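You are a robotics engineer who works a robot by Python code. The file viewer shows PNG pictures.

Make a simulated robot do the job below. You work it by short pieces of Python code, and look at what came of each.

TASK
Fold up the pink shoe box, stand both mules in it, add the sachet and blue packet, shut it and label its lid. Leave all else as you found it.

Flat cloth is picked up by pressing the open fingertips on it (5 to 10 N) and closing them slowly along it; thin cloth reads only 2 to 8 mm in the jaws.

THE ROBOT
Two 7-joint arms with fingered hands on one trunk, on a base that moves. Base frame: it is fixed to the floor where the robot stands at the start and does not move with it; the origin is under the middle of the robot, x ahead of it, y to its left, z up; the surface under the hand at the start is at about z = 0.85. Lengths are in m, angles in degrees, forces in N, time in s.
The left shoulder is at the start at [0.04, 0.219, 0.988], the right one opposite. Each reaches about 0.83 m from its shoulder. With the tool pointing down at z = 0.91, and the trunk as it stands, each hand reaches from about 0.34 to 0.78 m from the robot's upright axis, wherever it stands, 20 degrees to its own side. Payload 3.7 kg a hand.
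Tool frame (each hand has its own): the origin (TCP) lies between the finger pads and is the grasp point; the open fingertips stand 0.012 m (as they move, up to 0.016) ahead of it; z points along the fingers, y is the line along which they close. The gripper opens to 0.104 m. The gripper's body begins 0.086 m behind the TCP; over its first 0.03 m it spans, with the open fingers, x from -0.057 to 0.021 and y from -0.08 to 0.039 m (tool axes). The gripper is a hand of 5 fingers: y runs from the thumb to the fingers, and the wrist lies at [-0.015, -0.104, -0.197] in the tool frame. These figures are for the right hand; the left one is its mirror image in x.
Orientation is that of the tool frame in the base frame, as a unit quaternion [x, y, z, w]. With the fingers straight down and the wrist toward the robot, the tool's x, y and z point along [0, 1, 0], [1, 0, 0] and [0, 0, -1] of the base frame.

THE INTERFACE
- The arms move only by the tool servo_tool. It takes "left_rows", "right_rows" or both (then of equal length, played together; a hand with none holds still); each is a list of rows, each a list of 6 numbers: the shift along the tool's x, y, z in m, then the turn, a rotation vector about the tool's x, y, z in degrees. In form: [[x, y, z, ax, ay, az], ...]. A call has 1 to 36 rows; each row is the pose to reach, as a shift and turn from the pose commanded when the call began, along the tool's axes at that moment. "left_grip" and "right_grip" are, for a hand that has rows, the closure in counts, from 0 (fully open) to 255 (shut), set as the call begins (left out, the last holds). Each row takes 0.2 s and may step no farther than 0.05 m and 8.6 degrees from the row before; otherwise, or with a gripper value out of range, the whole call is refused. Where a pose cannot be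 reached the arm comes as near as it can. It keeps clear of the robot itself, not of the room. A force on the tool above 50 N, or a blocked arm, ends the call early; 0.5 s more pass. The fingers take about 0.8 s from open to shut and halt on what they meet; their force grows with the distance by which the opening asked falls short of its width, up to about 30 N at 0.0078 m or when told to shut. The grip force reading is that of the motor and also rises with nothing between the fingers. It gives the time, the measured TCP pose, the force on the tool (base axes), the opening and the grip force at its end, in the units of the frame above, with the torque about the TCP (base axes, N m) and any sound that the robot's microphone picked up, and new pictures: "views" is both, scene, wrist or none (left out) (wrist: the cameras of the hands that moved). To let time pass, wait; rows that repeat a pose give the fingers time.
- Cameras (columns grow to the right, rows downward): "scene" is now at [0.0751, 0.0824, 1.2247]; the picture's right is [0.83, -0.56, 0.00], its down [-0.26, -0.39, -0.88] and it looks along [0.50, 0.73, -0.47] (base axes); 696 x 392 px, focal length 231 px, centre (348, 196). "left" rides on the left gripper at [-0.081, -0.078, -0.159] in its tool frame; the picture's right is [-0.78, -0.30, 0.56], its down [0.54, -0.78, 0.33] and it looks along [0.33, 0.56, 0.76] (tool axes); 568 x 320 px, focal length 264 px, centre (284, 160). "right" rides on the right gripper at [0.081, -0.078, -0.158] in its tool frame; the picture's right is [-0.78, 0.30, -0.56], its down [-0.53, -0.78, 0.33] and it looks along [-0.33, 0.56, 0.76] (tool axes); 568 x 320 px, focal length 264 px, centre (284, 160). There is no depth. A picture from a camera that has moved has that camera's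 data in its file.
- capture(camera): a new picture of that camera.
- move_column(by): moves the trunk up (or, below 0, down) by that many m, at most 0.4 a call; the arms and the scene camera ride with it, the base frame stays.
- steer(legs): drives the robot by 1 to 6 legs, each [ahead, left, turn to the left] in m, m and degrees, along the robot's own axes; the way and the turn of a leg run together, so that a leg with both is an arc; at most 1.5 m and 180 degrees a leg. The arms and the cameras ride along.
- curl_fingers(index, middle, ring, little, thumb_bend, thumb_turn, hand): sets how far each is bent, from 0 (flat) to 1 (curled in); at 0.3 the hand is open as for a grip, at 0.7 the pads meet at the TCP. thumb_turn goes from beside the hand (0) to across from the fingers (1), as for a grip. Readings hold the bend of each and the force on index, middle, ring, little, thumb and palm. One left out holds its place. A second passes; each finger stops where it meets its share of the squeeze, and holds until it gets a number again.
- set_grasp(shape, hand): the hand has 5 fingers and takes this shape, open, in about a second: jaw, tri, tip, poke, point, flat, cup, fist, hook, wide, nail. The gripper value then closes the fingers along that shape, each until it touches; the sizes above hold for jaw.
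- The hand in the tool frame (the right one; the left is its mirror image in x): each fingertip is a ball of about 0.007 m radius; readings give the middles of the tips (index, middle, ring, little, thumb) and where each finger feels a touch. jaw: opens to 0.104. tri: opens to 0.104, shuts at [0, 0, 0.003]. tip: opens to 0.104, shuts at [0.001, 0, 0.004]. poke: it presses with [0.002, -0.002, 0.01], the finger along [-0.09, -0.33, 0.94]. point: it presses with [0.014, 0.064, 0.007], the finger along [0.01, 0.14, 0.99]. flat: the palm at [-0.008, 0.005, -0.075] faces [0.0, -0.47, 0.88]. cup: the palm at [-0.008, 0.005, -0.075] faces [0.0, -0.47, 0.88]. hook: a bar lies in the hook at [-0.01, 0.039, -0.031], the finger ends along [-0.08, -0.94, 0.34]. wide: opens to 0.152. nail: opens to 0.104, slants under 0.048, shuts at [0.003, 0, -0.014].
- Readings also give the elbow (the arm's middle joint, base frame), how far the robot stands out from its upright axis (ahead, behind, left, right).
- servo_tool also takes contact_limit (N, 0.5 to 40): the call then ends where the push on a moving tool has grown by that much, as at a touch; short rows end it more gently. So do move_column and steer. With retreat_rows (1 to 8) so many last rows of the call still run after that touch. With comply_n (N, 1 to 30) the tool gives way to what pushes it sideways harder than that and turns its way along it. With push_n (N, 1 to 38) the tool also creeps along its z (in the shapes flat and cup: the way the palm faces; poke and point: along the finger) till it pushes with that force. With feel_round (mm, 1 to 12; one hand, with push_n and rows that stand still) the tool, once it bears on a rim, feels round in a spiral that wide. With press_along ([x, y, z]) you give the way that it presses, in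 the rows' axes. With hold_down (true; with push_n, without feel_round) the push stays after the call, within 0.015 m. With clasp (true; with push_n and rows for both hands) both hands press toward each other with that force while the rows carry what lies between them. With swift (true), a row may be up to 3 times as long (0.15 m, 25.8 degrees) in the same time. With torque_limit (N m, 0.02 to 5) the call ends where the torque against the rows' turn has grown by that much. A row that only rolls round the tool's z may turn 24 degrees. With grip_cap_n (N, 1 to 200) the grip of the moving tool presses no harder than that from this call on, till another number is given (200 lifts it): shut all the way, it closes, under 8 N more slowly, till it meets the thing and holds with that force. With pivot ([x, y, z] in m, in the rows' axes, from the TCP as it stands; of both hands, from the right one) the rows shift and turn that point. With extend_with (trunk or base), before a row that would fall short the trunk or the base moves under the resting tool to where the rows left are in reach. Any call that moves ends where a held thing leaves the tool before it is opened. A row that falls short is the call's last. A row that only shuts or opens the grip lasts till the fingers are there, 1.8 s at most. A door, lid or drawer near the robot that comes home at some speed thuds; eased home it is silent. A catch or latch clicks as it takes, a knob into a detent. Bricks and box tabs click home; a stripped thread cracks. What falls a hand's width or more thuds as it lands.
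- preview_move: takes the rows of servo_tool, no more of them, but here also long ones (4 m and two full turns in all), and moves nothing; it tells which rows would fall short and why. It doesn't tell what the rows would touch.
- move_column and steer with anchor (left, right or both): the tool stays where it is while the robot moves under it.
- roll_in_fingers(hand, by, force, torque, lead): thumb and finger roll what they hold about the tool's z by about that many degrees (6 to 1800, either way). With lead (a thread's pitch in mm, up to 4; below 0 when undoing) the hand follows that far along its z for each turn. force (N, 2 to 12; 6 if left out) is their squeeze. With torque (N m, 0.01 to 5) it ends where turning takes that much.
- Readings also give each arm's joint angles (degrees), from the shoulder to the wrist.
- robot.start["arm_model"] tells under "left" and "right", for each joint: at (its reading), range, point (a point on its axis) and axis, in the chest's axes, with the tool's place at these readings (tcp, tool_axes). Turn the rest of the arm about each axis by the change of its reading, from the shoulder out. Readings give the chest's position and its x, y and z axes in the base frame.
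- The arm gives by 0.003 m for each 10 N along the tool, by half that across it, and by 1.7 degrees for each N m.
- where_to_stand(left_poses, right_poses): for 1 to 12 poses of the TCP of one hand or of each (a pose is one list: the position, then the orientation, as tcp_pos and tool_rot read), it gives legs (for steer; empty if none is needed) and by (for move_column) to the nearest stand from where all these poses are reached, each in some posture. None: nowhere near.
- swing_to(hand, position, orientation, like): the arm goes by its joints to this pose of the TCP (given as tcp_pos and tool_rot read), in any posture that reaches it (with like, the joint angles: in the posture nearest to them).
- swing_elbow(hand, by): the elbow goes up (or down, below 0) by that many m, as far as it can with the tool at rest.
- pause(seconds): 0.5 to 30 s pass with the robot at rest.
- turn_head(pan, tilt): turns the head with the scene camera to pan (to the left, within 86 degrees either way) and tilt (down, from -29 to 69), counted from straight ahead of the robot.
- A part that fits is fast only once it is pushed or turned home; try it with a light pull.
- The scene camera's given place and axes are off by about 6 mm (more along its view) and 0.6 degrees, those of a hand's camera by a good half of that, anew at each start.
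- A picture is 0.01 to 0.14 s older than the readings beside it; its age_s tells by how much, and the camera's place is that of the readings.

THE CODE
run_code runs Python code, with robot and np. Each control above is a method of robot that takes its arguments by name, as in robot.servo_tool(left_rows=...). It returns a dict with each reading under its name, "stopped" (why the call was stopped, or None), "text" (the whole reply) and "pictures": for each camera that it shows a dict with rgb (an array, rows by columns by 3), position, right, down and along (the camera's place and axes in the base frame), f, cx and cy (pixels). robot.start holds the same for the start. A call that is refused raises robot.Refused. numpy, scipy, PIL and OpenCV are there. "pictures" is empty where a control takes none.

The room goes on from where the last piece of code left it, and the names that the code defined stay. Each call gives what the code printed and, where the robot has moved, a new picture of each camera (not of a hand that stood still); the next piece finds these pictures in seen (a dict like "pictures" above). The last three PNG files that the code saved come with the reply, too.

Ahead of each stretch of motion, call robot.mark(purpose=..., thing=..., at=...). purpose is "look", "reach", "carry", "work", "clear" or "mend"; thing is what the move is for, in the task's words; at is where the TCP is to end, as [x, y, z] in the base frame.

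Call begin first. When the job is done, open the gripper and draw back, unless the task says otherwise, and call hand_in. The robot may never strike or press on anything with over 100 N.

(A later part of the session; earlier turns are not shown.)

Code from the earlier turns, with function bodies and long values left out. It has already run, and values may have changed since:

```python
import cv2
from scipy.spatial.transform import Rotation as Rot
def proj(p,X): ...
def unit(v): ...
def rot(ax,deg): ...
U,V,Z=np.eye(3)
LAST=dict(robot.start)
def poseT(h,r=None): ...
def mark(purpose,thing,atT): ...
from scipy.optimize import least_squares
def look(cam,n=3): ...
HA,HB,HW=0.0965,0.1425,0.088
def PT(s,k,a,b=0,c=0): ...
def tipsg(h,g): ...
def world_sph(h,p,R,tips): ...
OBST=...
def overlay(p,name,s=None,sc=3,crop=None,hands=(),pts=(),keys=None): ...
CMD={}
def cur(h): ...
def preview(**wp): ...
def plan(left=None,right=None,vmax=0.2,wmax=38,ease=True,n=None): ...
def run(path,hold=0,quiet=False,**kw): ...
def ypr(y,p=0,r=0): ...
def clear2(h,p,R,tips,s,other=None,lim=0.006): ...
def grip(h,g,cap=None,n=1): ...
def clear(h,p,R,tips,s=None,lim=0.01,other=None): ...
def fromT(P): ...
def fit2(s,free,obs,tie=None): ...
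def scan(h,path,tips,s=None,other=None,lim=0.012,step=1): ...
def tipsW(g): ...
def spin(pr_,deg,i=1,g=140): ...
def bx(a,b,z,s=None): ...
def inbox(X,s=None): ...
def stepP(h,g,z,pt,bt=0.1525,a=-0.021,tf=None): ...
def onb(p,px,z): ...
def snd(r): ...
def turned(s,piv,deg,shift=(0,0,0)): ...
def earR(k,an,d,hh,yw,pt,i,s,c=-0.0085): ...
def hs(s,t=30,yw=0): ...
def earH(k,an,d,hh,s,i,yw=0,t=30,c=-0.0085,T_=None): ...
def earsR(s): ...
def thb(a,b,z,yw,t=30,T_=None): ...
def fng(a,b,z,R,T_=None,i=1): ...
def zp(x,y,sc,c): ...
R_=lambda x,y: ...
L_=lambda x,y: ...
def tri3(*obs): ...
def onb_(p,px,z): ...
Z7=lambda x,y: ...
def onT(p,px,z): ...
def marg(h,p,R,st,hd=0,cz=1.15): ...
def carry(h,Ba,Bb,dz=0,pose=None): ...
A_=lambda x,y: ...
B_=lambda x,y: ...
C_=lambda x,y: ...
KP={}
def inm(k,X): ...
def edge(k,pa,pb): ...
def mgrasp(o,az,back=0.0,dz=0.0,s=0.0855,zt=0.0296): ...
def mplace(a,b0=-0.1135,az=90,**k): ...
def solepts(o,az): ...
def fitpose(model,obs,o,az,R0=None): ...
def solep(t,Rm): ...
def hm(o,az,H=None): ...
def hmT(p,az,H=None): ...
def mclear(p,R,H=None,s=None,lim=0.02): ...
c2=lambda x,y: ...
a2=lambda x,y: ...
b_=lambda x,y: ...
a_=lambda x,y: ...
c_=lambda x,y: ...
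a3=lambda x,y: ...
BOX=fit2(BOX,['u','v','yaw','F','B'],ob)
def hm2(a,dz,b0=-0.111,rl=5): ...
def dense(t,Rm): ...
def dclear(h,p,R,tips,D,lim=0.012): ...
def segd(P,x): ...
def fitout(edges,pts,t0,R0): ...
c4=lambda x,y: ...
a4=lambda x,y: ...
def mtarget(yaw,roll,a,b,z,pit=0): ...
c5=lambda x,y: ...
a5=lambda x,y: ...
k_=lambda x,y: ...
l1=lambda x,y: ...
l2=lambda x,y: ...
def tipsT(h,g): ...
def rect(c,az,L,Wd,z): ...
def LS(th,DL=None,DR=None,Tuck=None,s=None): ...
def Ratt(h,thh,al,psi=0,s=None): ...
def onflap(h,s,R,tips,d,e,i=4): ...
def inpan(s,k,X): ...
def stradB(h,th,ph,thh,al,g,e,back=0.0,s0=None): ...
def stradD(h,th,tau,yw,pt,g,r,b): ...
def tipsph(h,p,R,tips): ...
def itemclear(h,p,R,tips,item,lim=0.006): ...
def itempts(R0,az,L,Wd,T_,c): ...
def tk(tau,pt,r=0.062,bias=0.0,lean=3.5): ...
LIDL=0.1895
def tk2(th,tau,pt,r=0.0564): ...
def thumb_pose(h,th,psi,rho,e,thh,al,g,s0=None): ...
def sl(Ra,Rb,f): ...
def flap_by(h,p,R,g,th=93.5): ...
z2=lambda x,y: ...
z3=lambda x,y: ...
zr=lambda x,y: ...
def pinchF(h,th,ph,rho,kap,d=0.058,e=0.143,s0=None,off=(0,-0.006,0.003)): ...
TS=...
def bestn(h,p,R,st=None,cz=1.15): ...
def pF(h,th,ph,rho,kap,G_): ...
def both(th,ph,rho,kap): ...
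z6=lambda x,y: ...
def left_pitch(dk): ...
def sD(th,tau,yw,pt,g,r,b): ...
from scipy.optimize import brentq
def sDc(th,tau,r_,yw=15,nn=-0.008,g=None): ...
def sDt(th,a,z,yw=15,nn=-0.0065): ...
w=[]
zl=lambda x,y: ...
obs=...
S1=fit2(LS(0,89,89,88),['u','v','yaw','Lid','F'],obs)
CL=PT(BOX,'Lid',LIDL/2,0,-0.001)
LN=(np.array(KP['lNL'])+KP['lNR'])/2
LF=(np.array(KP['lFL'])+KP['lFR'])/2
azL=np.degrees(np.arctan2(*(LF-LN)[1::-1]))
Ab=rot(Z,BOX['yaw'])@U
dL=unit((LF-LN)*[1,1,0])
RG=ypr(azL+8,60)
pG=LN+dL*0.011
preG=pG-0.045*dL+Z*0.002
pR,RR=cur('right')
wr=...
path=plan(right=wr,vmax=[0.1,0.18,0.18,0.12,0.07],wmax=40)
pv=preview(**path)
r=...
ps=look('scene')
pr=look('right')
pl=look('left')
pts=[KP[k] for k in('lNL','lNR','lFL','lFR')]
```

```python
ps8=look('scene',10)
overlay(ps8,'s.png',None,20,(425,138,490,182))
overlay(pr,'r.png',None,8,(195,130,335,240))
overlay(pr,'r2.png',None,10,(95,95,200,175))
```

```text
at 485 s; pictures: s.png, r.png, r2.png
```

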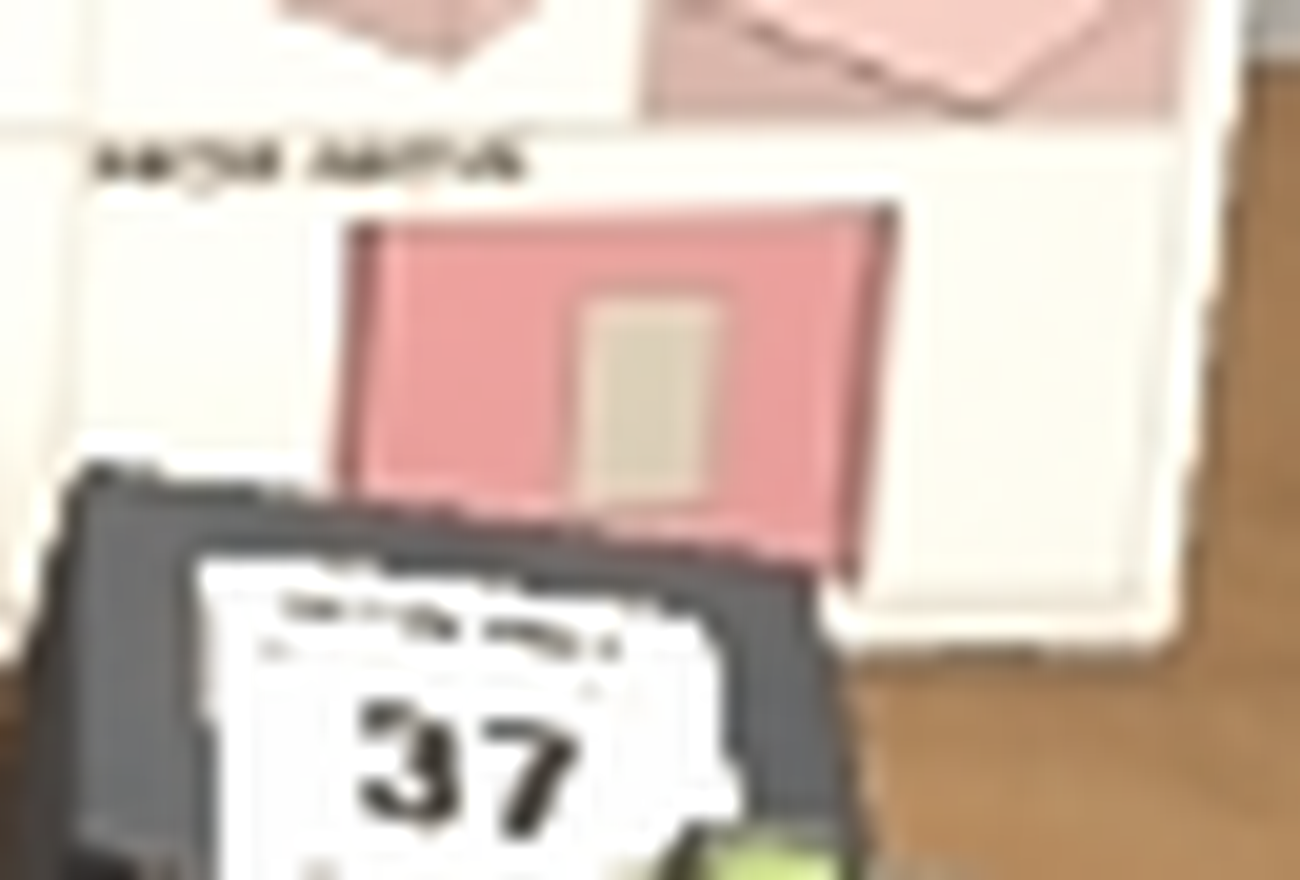

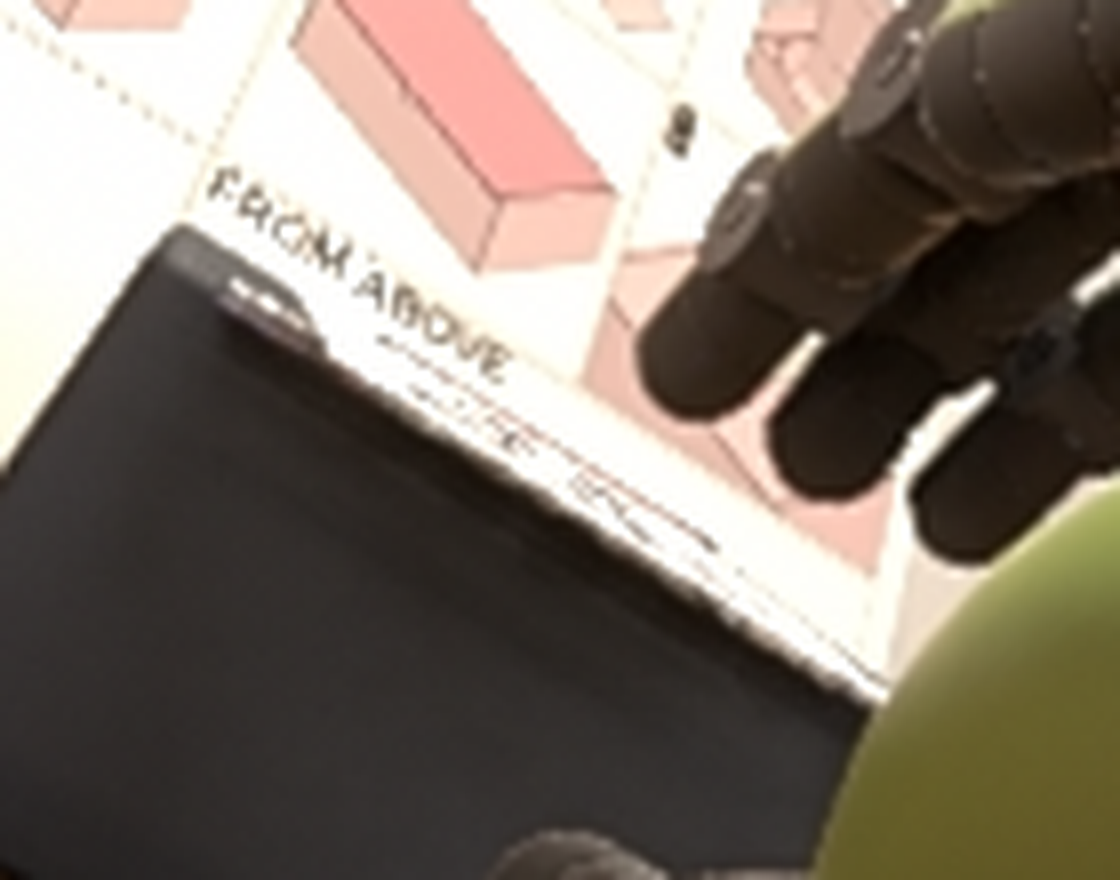

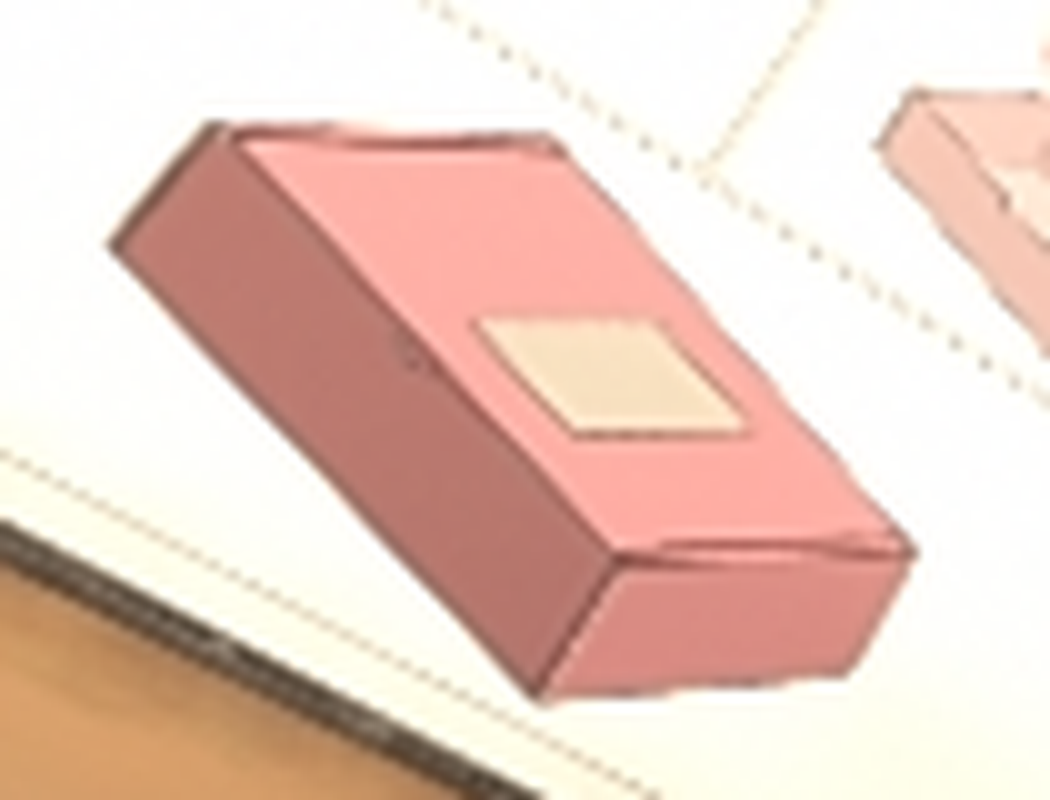

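```python
def hom(src,lab):
    dst=np.float32([[-0.0965,0.1425],[0.0965,0.1425],[0.0965,-0.1425],[-0.0965,-0.1425]])
    H=cv2.getPerspectiveTransform(np.float32(src),dst);L_=cv2.perspectiveTransform(np.float32(lab)[None],H)[0];print(L_.round(4),'centre',L_.mean(0).round(4));return L_
hom([(215,122),(553,135),(917,550),(618,563)],[(472,318),(657,320),(755,432),(574,437)])
hom([(328,590),(350,218),(900,207),(856,590)],[(565,512),(576,288),(730,286),(712,512)]);
```

```text
[[-0.0516  0.0196]
 [ 0.0595  0.0187]
 [ 0.0589 -0.0579]
 [-0.0549 -0.059 ]] centre [ 0.003  -0.0197]
[[-0.0553  0.0161]
 [ 0.0594  0.0202]
 [ 0.0592 -0.06  ]
 [-0.0556 -0.0622]] centre [ 0.0019 -0.0215]
at 485 s; pictures: none, as the robot has not moved
```

```python
RG=ypr(azL+8,62)
side=np.cross(Z,dL)
pG=LN+dL*0.0125+side*0.002;pG[2]=0.9275
path=plan(right=[(pG,RG)],vmax=0.07)
scan('right',path,tipsg('right',175),BOX,lim=0.02)
mark('reach','label',pG)
r=run(path,right_grip=175,grip_cap_n=14)
r=grip('right',255,14)
ps=look('scene');pr=look('right')
overlay(ps,'s.png',None,10,(400,140,520,260),pts=pts)
overlay(pr,'r.png',None,6,(170,110,380,290))
```

```text
0 [ 0.65  -0.183  0.925] {'idx_tip>label': 13, 'mid_tip>label': 13, 'ring_tip>label': 17} (array([ 40.,  57., -69., 106., -49., -58., 111.]), 37)
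1 [ 0.662 -0.185  0.926] {'idx_tip>label': 14, 'mid_tip>label': 13, 'ring_tip>label': 16, 'thumb_tip>label': 17} (array([ 42.,  56., -70., 104., -49., -57., 112.]), 40)
2 [ 0.673 -0.188  0.927] {'idx_tip>disp': 16, 'mid_tip>disp': 17, 'idx_tip>label': 14, 'mid_tip>label': 14, 'ring_tip>label': 17, 'thumb_tip>label': 12} (array([ 43.,  55., -70., 101., -50., -56., 113.]), 42)
3 [ 0.684 -0.19   0.927] {'idx_tip>disp': 15, 'mid_tip>disp': 15, 'ring_tip>disp': 18, 'thumb_tip>disp': 15, 'idx_tip>label': 15, 'mid_tip>label': 15, 'ring_tip>label': 18, 'thumb>label': 17, 'thumb_tip>label': 10} (array([ 45.,  54., -71.,  98., -50., -55., 115.]), 45)
4 [ 0.69  -0.191  0.928] {'idx_tip>disp': 15, 'mid_tip>disp': 15, 'ring_tip>disp': 18, 'thumb_tip>disp': 9, 'idx_tip>label': 15, 'mid_tip>label': 15, 'ring_tip>label': 18, 'thumb>label': 14, 'thumb_tip>label': 10} (array([ 46.,  53., -72.,  97., -51., -55., 115.]), 47)
t 486.6 stopped None []
  right p [ 0.6895 -0.193   0.9249] z [ 0.87 -0.1  -0.48] y [ 0.47 -0.06  0.88] F [ 0.5  0.3 -0.5] open 0.0325 ff [0.0, 0.0, 0.1, 0.0, 0.0, 0.0] q [42.6, 53.4, -67.7, 97.3, -51.1, -53.0, 114.2]
  >> ["right joints allow a turn about the tool's z of: [220.0, -60.0]"]
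t 488.7 stopped None []
  right p [ 0.6889 -0.1939  0.9289] z [ 0.88 -0.11 -0.47] y [ 0.46 -0.05  0.88] F [ 1.  -0.7  4.9] open 0.0037 ff [6.0, 4.4, 3.5, 0.1, 8.0, 0.0] q [42.6, 53.4, -67.7, 97.2, -51.6, -53.1, 114.3]
    13.7 [[0.0063, 0.0065, 0.0032], [-0.0099, 0.0078, 0.0027], [-0.0273, 0.0063, 0.0004], [-0.0426, 0.0055, -0.0123], [0.0003, -0.0043, 0.002]] [[0.0056, 0.0029, 0.0051], [-0.0104, 0.0041, 0.007], [-0.0274, 0.0006, 0.0024], None, [-0.0001, 0.0002, -0.0016]]
at 489 s; pictures: scene, right, s.png, r.png
```

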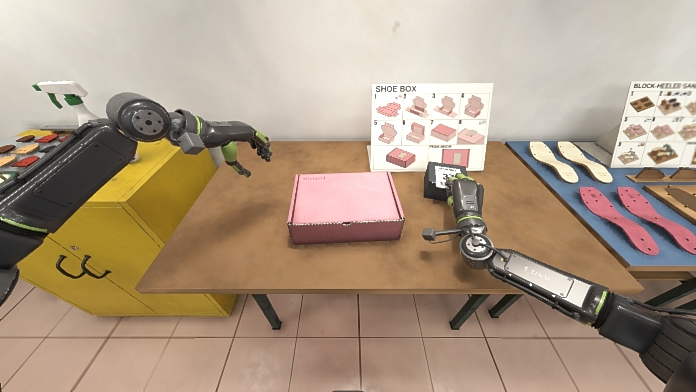

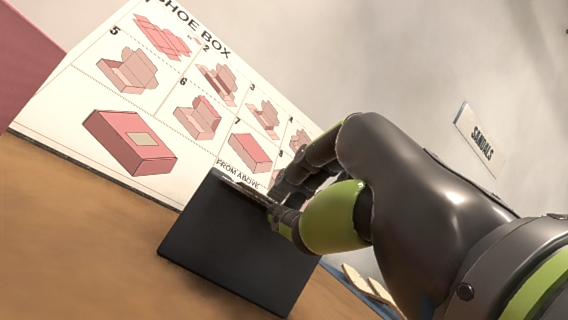

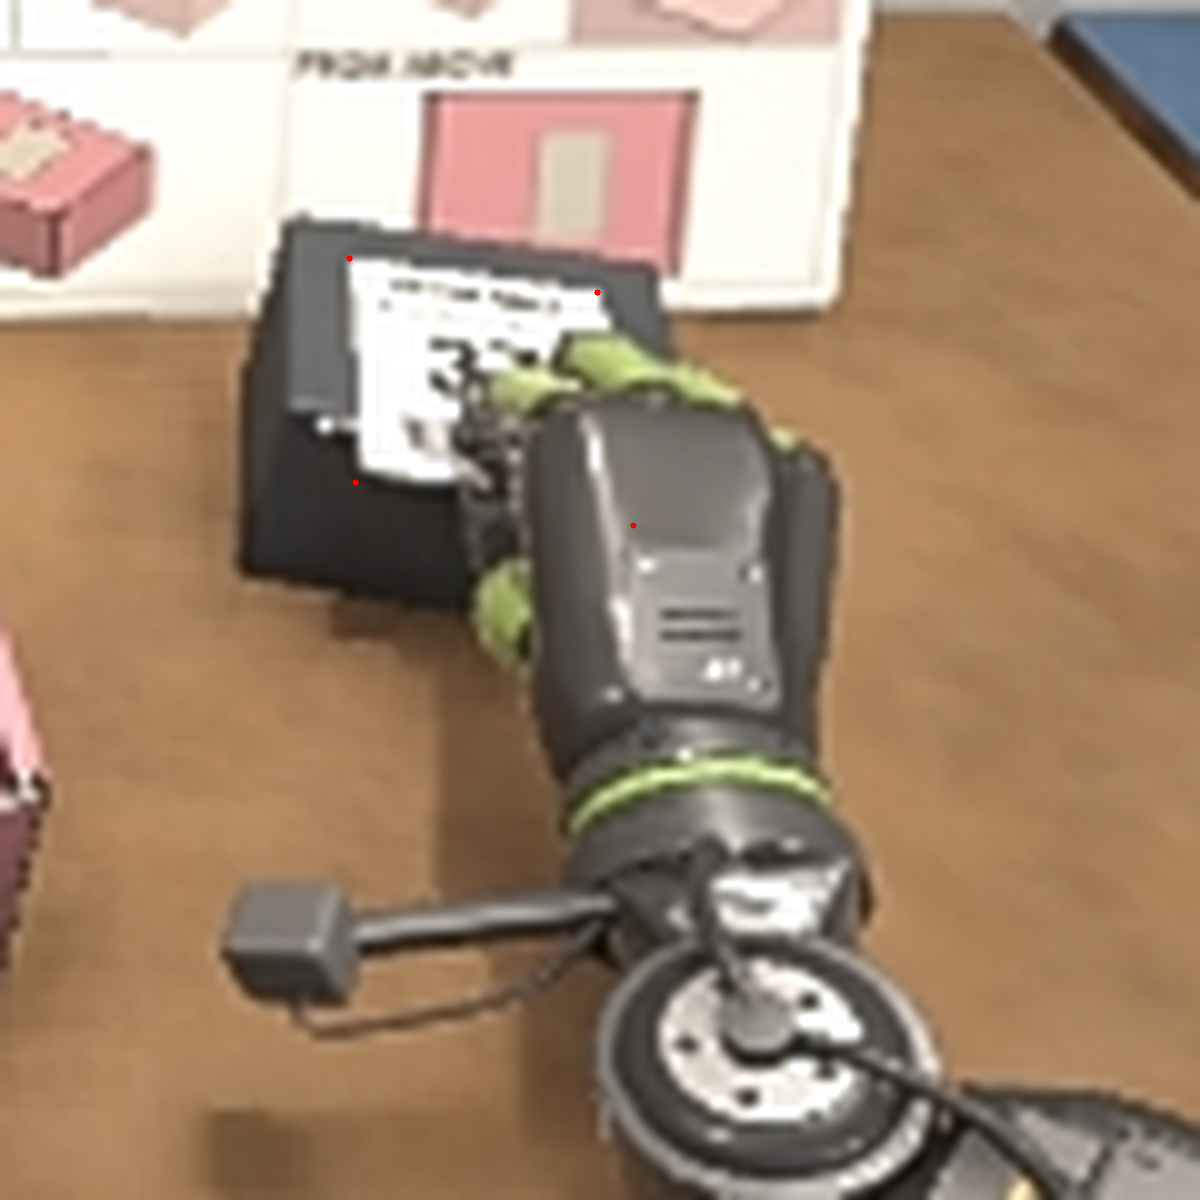

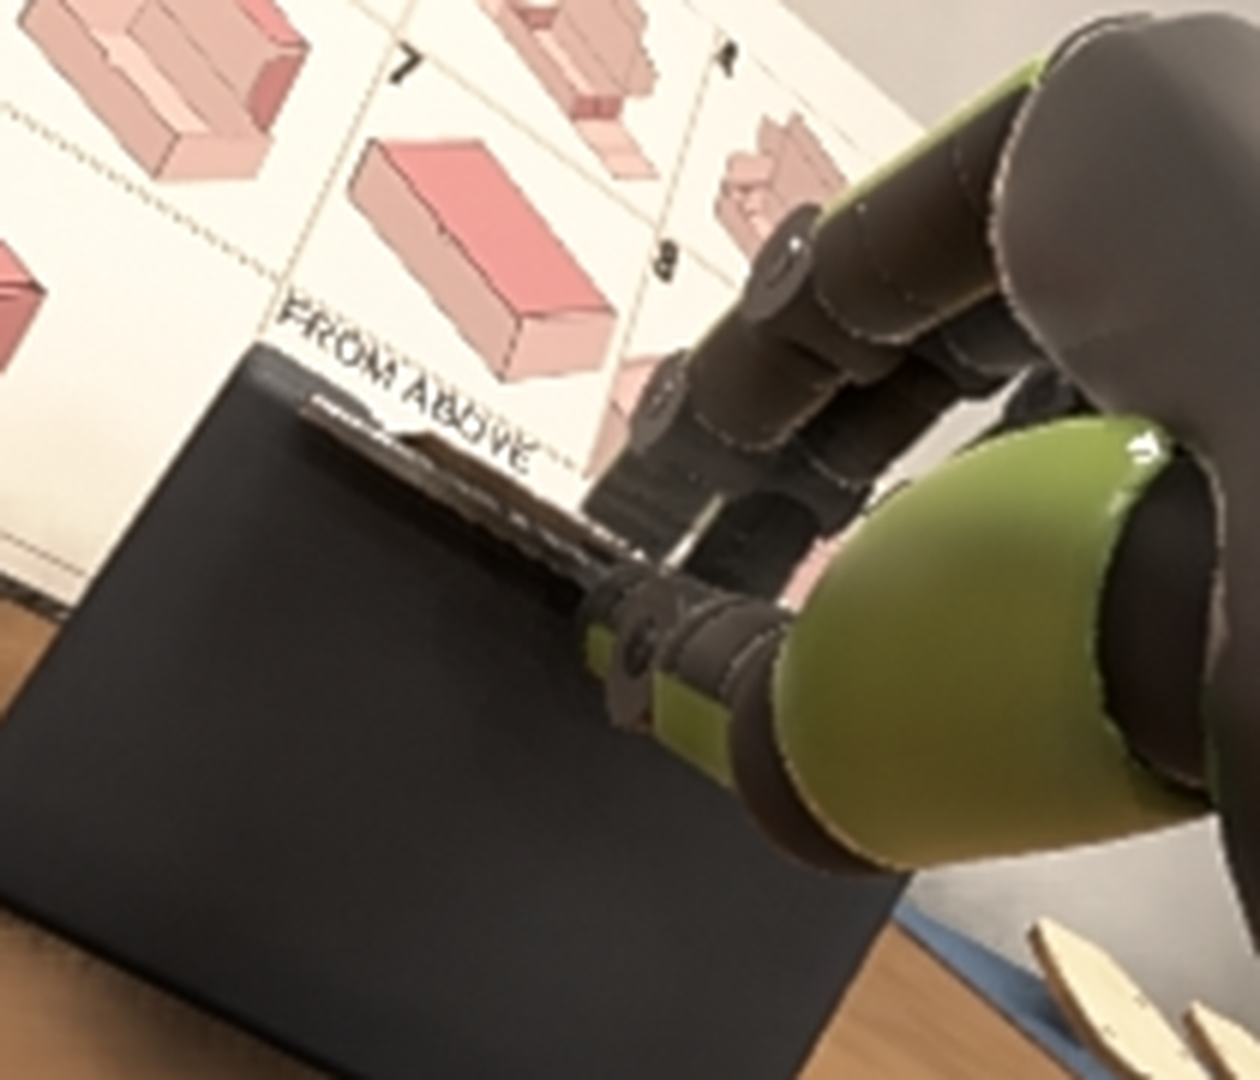

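```python
up1=(pG+np.array([-0.002,0,0.025]),RG);up2=(pG-dL*0.018+np.array([0,0.006,0.085]),RG)
path=plan(right=[up1,up2],vmax=0.06)
mark('carry','label',CL+Z*0.015)
r=run({'right':path['right'][:3]},contact_limit=12)
if not r['stopped']:
    r=run({'right':path['right'][3:]})
print(r['right_fingertips'],r.get('right_touch'))
ps=look('scene');pr=look('right')
overlay(ps,'s.png',None,10,(400,120,520,240))
overlay(pr,'r.png',None,5,(150,110,400,320))
```

```text
t 490.3 stopped None []
  right p [ 0.6874 -0.1915  0.9547] z [ 0.88 -0.1  -0.47] y [ 0.47 -0.05  0.88] F [-0.4 -0.1  0.2] open 0.0018 ff [6.4, 3.6, 0.1, 0.1, 10.0, 0.0] q [44.0, 55.3, -66.2, 101.5, -46.6, -53.0, 109.7]
  >> ['right_touch: [[0.0058, 0.0022, 0.0031], [-0.0114, 0.0016, 0.0023], -, -, [-0.0004, 0.0022, 0.0018]]', "right joints allow a turn about the tool's z of: [220.0, -300.0]"]
t 492.0 stopped None []
  right p [ 0.672  -0.183   1.0112] z [ 0.88 -0.1  -0.47] y [ 0.47 -0.05  0.88] F [ 0.4  0.9 -1. ] open 0.001 ff [6.5, 3.4, 0.1, 0.0, 10.2, 0.0] q [48.7, 59.0, -65.2, 111.0, -36.2, -56.0, 100.5]
  >> ['right_touch: [[0.006, 0.0019, 0.0029], [-0.0095, 0.0011, 0.0033], -, -, [-0.0001, 0.001, 0.0026]]', "right joints allow a turn about the tool's z of: [210.0, -310.0]"]
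[[0.005, 0.006, 0.0034], [-0.0095, 0.0077, 0.0028], [-0.0268, 0.0015, -0.0016], [-0.0426, 0.0055, -0.0123], [0.0002, -0.0038, 0.0025]] [[0.006, 0.0019, 0.0029], [-0.0095, 0.0011, 0.0033], None, None, [-0.0001, 0.001, 0.0026]]
at 492 s; pictures: scene, right, s.png, r.png
```

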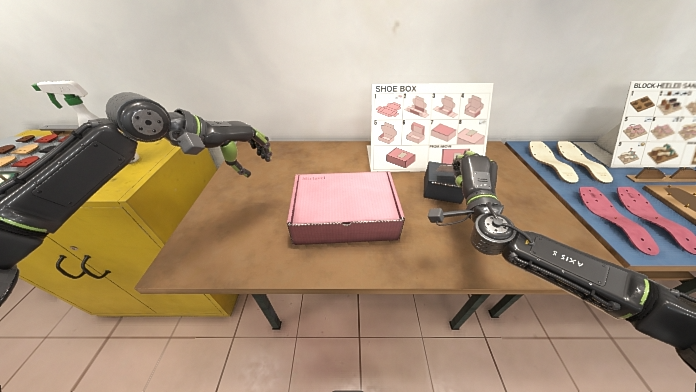

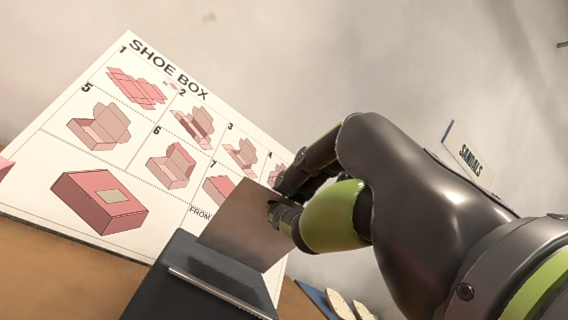

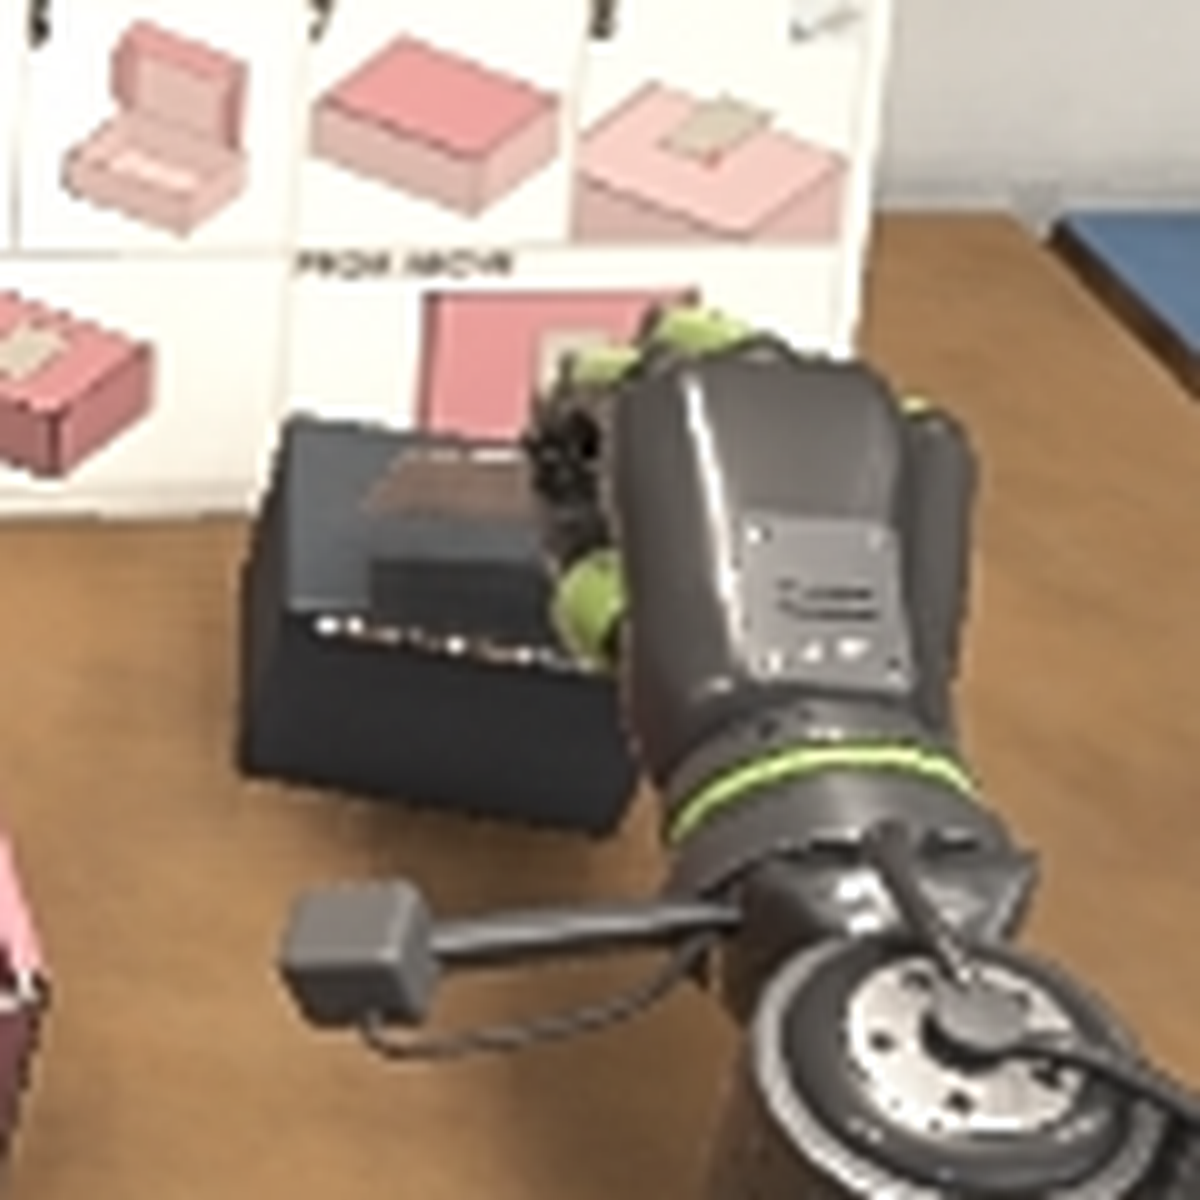

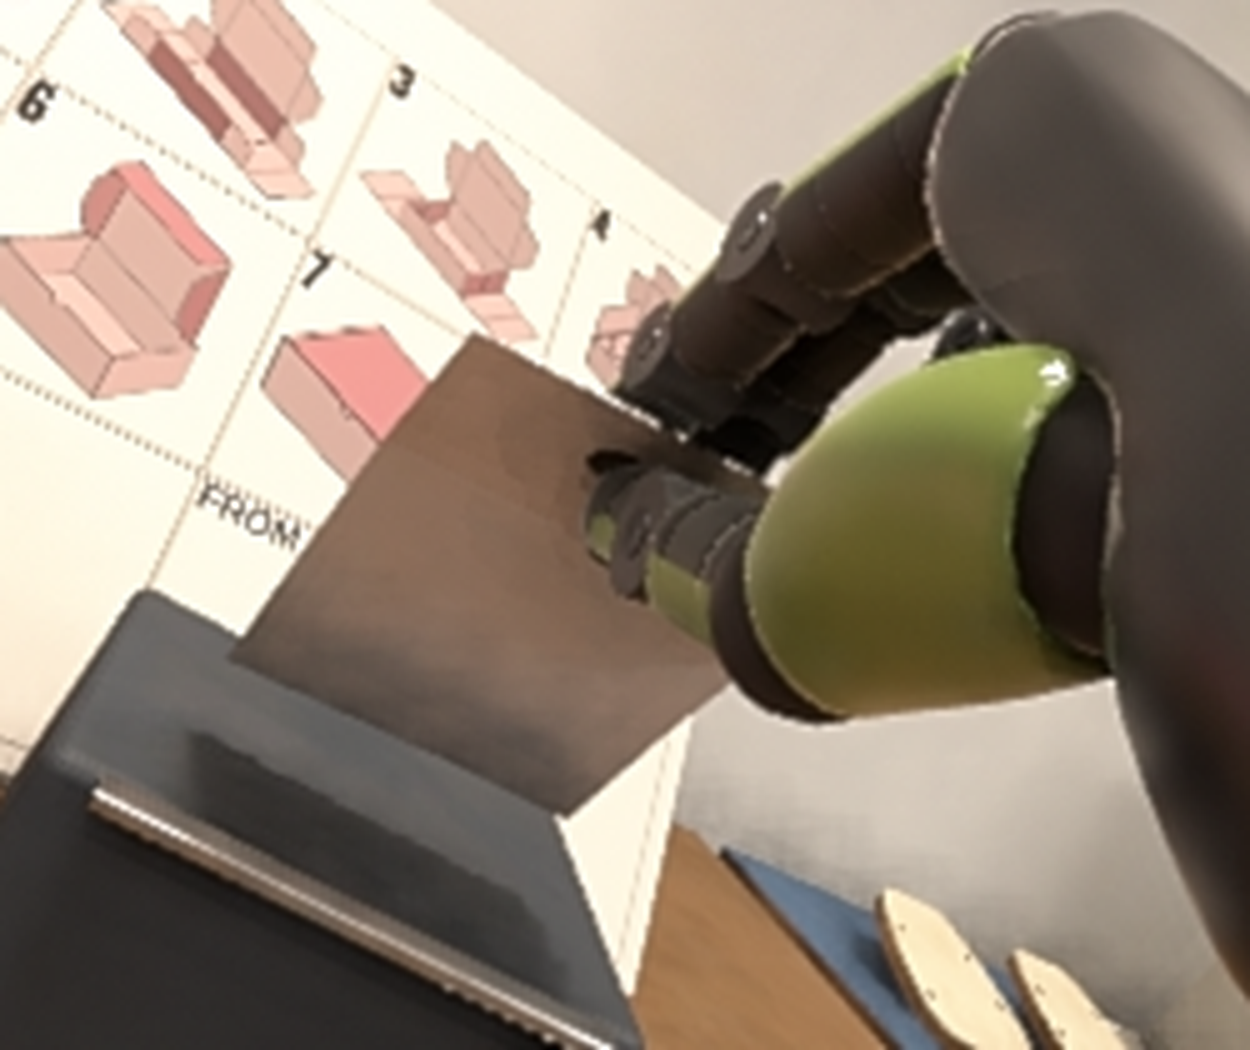

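```python
z5=lambda x,y:zp(x,y,5,(150,110));z10=lambda x,y:zp(x,y,10,(400,120))
LW,LL=0.078,0.117
def labpts(x):
    R=Rot.from_rotvec(x[3:6],degrees=True).as_matrix()@R0l   # cols: along, left, up
    return lambda a,b:x[:3]+R[:,0]*a+R[:,1]*b,R
def fitlab(obs,x0):
    def rs(x):
        P,R=labpts(x);o=[]
        for p,px,ab in obs:
            if len(ab)==2:o+=list(proj(p,fromT(P(*ab)))-px)
            else:
                A=proj(p,fromT(P(*ab[:2])));B_=proj(p,fromT(P(*ab[2:])));d=unit(B_-A);e=np.array(px)-A;o.append(d[0]*e[1]-d[1]*e[0])
        return np.array(o)
    so=least_squares(rs,x0,x_scale=[.001]*3+[.5]*3);print('res',so.fun.round(1));return so.x
pT,RTl=poseT('right');R0l=rot(Z,azL)@rot(V,28)
obs=[(pr,z5(475,333),(0,LW/2)),(pr,z5(230,657),(LL,LW/2)),(pr,z5(567,818),(LL,-LW/2)),(pr,z5(722,688),(0,-LW/2,LL,-LW/2)),(pr,z5(765,480),(0,-LW/2,0,LW/2)),(ps,z10(407,450),(0,LW/2)),(ps,z10(358,512),(LL,LW/2))]
xl=fitlab(obs,np.r_[pT-dL*0.01,0,0,0]);P,Rl=labpts(xl)
print('along',Rl[:,0],'left',Rl[:,1]);print('az',np.degrees(np.arctan2(Rl[1,0],Rl[0,0])),'az(left)',np.degrees(np.arctan2(-Rl[0,1],Rl[1,1])),'dip',np.degrees(np.arcsin(-Rl[2,0])))
LT={k:RTl.T@(P(*ab)-pT) for k,ab in dict(NL=(0,LW/2),NR=(0,-LW/2),FL=(LL,LW/2),FR=(LL,-LW/2)).items()};print(LT)
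for k,(a,b) in dict(NL=((475,333),(407,450)),FL=((230,657),(358,512))).items():
    X,res=tri3((pr,z5(*a)),(ps,z10(*b)));print(k,X,RTl.T@(X-pT),res)
print('pinch in label',Rl.T@(pT+RTl@np.array([0,0.0015,0.003])-xl[:3]))
overlay(pr,'r.png',None,5,(150,110,400,320),pts=[P(*ab) for ab in[(0,LW/2),(0,-LW/2),(LL,LW/2),(LL,-LW/2),(0.03,LW/2)]])
```

```text
res [-1.1 -0.8 -1.6  0.9  0.3 -1.7  2.   0.3  3.4 -1.5  1.1 -1.5]
along [ 0.7002 -0.211  -0.6821] left [ 0.2178  0.9729 -0.0774]
az -16.770023238558082 az(left) -12.617949088571244 dip 43.00436911856134
{'NL': array([ 0.035 ,  0.0057, -0.0035]), 'NR': array([-0.0423,  0.0071, -0.0135]), 'FL': array([ 0.0201, -0.0248,  0.1084]), 'FR': array([-0.0573, -0.0234,  0.0985])}
NL [ 0.6689 -0.1419  1.0172] [ 0.0404  0.0016 -0.0098] [array([-6. , -2.7]), array([1.8, 0.2])]
FL [ 0.7419 -0.1658  0.9439] [ 0.0252 -0.0274  0.0912] [array([-2.4, -0.6]), array([ 0.8, -0. ])]
pinch in label [ 0.0118  0.0052 -0.0018]
at 492 s; pictures: r.png
```

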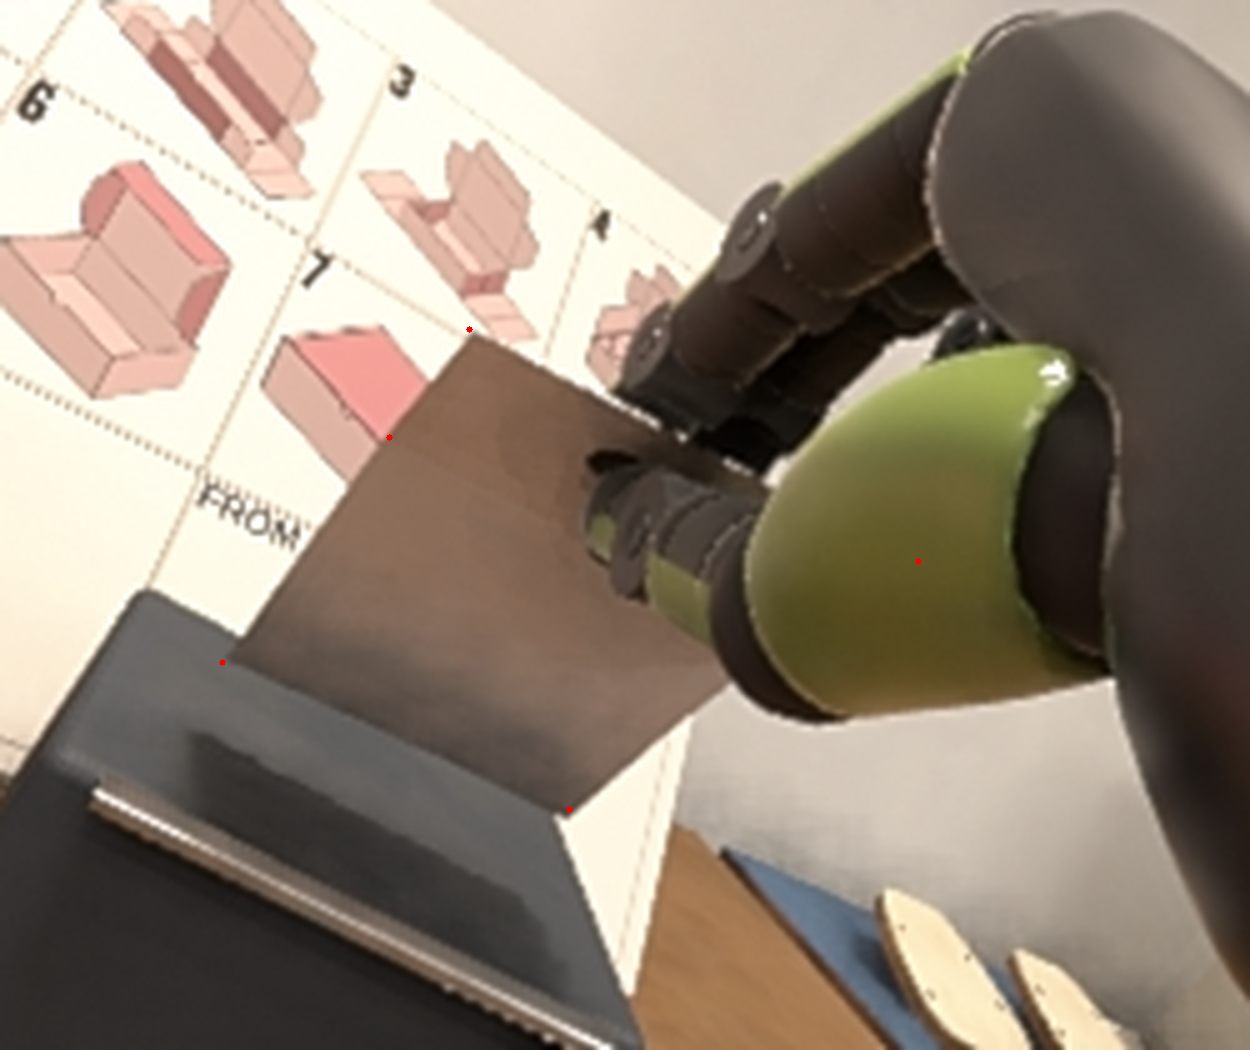

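```python
pl=look('left')
z6=lambda x,y:zp(x,y,6,(270,130))
overlay(ps,'s.png',BOX,8,(275,160,420,255),keys=('F','B','SL','SR','TL','TR','Lid'))
overlay(pl,'l.png',BOX,4,(284,0,568,280),keys=('F','B','SL','SR','TL','TR','Lid'))
pin=np.array([0,0.0015,0.003])
ZLID=0.9405
tgt=lambda a,b:np.r_[bx(0.004+a,-0.020+b,0)[:2],ZLID]
def lab_in_tool(dip_rel):   # label turned about tool x through the pinch; dip_rel=0 as measured now
    Rr=rot(U,dip_rel);return {k:pin+Rr@(v-pin) for k,v in LT.items()}
def place_pose(pt,hgt,dz=0.0):
    R=ypr(BOX['yaw']+7.6,pt)
    def f(d):
        c=lab_in_tool(d);return (R@(pin-c['FL']))[2]-hgt
    d=brentq(f,-80,20);c=lab_in_tool(d);p=tgt(LL/2,LW/2)+Z*dz-R@c['FL']
    return p,R,d,{k:inbox(p+R@v).round(4) for k,v in c.items()}
R=ypr(BOX['yaw']+7.6,62);h0=(R@(pin-LT['FL']))[2];print(h0)
for a in[(62,h0,0.015),(62,h0,0),(60,0.055,0),(56,0.035,0),(50,0.0165,0)]:
    p,R,d,c=place_pose(*a);print(a,p.round(4),round(d,1),c,bestn('right',p,R),clear('right',p,R,np.array(LAST['right_fingertips']),BOX,0.012))
pE,RE=place_pose(50,0.0165)[:2];oth=world_sph('right',pE,RE,LAST['right_fingertips'])[0]
for yw in(-45,-55,-65):
    R=ypr(yw,5);p=tgt(0.04,0.0)+Z*0.011;print(yw,bestn('left',p,R),clear2('left',p,R,tipsg('left',240),BOX,oth,0.005),bestn('left',tgt(-0.05,0)+Z*0.011,R))
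```

```text
0.07271483813404031
(62, np.float64(0.07271483813404031), 0.015) [0.62   0.1011 1.0283] 0.0 {'NL': array([-0.0233,  0.0226,  0.1825]), 'NR': array([-0.0211, -0.0551,  0.1884]), 'FL': array([0.0625, 0.019 , 0.103 ]), 'FR': array([ 0.0647, -0.0587,  0.1089])} 30 {}
(62, np.float64(0.07271483813404031), 0) [0.62   0.1011 1.0133] 0.0 {'NL': array([-0.0233,  0.0226,  0.1675]), 'NR': array([-0.0211, -0.0551,  0.1734]), 'FL': array([0.0625, 0.019 , 0.088 ]), 'FR': array([ 0.0647, -0.0587,  0.0939])} 31 {}
(60, 0.055, 0) [0.6072 0.0987 0.9957] -13.6 {'NL': array([-0.0374,  0.0207,  0.1489]), 'NR': array([-0.0362, -0.0571,  0.1531]), 'FL': array([0.0625, 0.019 , 0.088 ]), 'FR': array([ 0.0637, -0.0589,  0.0922])} 29 {}
(56, 0.035, 0) [0.5983 0.0971 0.9759] -29.2 {'NL': array([-0.0475,  0.0194,  0.1278]), 'NR': array([-0.047 , -0.0586,  0.13  ]), 'FL': array([0.0625, 0.019 , 0.088 ]), 'FR': array([ 0.063 , -0.059 ,  0.0902])} 28 {}
(50, 0.0165, 0) [0.5939 0.0963 0.9578] -45.3 {'NL': array([-0.0528,  0.0187,  0.1081]), 'NR': array([-0.0525, -0.0593,  0.1086]), 'FL': array([0.0625, 0.019 , 0.088 ]), 'FR': array([ 0.0628, -0.059 ,  0.0885])} 27 {'thumb>F': 11, 'thumb>Lid': 8, 'thumb_tip>Lid': 7, 'thumb>Tuck': 12}
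-45 42 {'idx_tip>Lid': 1, 'mid_tip>Lid': 1, 'ring_tip>Lid': 5, 'thumb_tip>Lid': 1} 48
-55 41 {'idx_tip>Lid': 2, 'mid_tip>Lid': 1, 'ring_tip>Lid': 5, 'thumb_tip>Lid': 1} 51
-65 39 {'idx_tip>Lid': 2, 'mid_tip>Lid': 1, 'ring_tip>Lid': 5, 'thumb_tip>Lid': 1} 50
at 492 s; pictures: s.png, l.png
```

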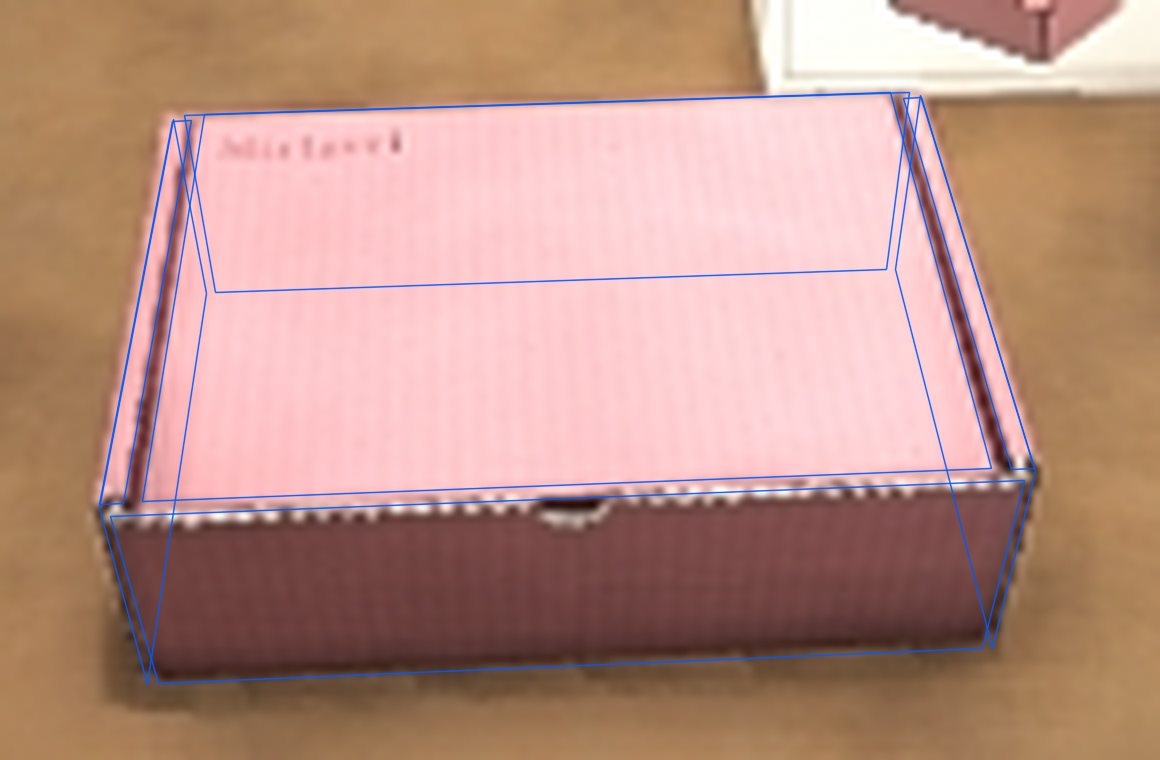

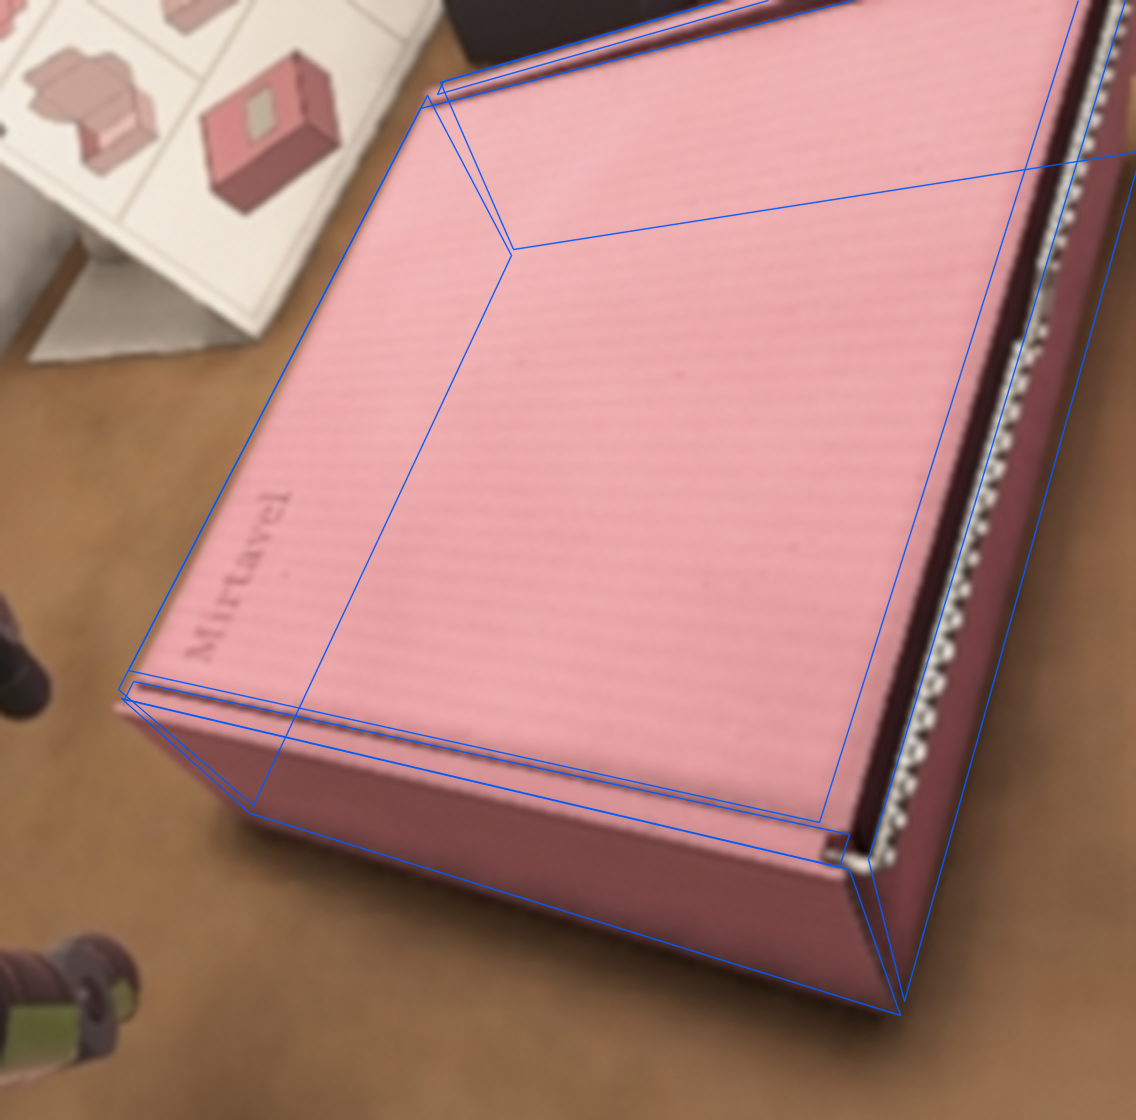

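```python
BOX['v']+=0.001
tgt=lambda a,b:np.r_[bx(0.003+a,-0.020+b,0)[:2],ZLID]
pA,RA=place_pose(62,h0,0.015)[:2];pR,RR=cur('right')
wr=[(np.array([0.655,-0.13,1.042]),sl(RR,RA,0.2)),(np.array([0.628,0.03,1.046]),sl(RR,RA,0.8)),(pA,RA)]
path=plan(right=wr,vmax=[0.14,0.16,0.12])
print([ (p+R@LT['FL']).round(3) for p,R in path['right']])
pv=preview(**path)
if 'every row is in reach' in pv['text']:
    mark('carry','label',place_pose(50,0.0165)[0])
    r=run(path)
ps=look('scene');pr=look('right');pl=look('left')
p,R=poseT('right');pts=[p+R@v for v in LT.values()];tp=[tgt(a,b) for a in(-LL/2,LL/2) for b in(-LW/2,LW/2)]
overlay(ps,'s.png',None,8,(275,140,420,255),pts=pts+tp)
overlay(pr,'r.png',None,4,(100,100,400,320),pts=pts+tp)
overlay(pl,'l.png',None,4,(284,0,568,220),pts=pts+tp)
```

```text
[array([ 0.753, -0.158,  0.949]), array([ 0.745, -0.134,  0.964]), array([ 0.739, -0.108,  0.97 ]), array([ 0.732, -0.077,  0.971]), array([ 0.726, -0.043,  0.972]), array([ 0.72 , -0.008,  0.973]), array([0.715, 0.026, 0.973]), array([0.71 , 0.056, 0.973]), array([0.706, 0.082, 0.972]), array([0.702, 0.106, 0.966]), array([0.699, 0.128, 0.959]), array([0.698, 0.137, 0.956])]
every row is in reach
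right fingertips at the last pose, as now bent (base frame): [[0.52, 0.361, 1.029], [0.529, 0.348, 1.03], [0.534, 0.331, 1.028], [0.536, 0.313, 1.036], [0.518, 0.353, 1.021]]
t 495.6 stopped None []
  right p [0.618  0.1004 1.0254] z [ 0.87  0.16 -0.48] y [0.47 0.09 0.88] F [0.7 0.4 0.5] open 0.001 ff [6.3, 3.6, 0.0, 0.1, 10.0, 0.0] q [54.0, 26.6, -74.5, 115.2, -35.4, -69.6, 81.5]
  >> ['right_touch: [[0.0073, 0.0011, 0.0029], [-0.0112, 0.0013, 0.0034], -, -, [0.0006, 0.0009, 0.0013]]', "right joints allow a turn about the tool's z of: [100.0, -120.0]"]
at 496 s; pictures: scene, right, s.png, r.png, l.png
```

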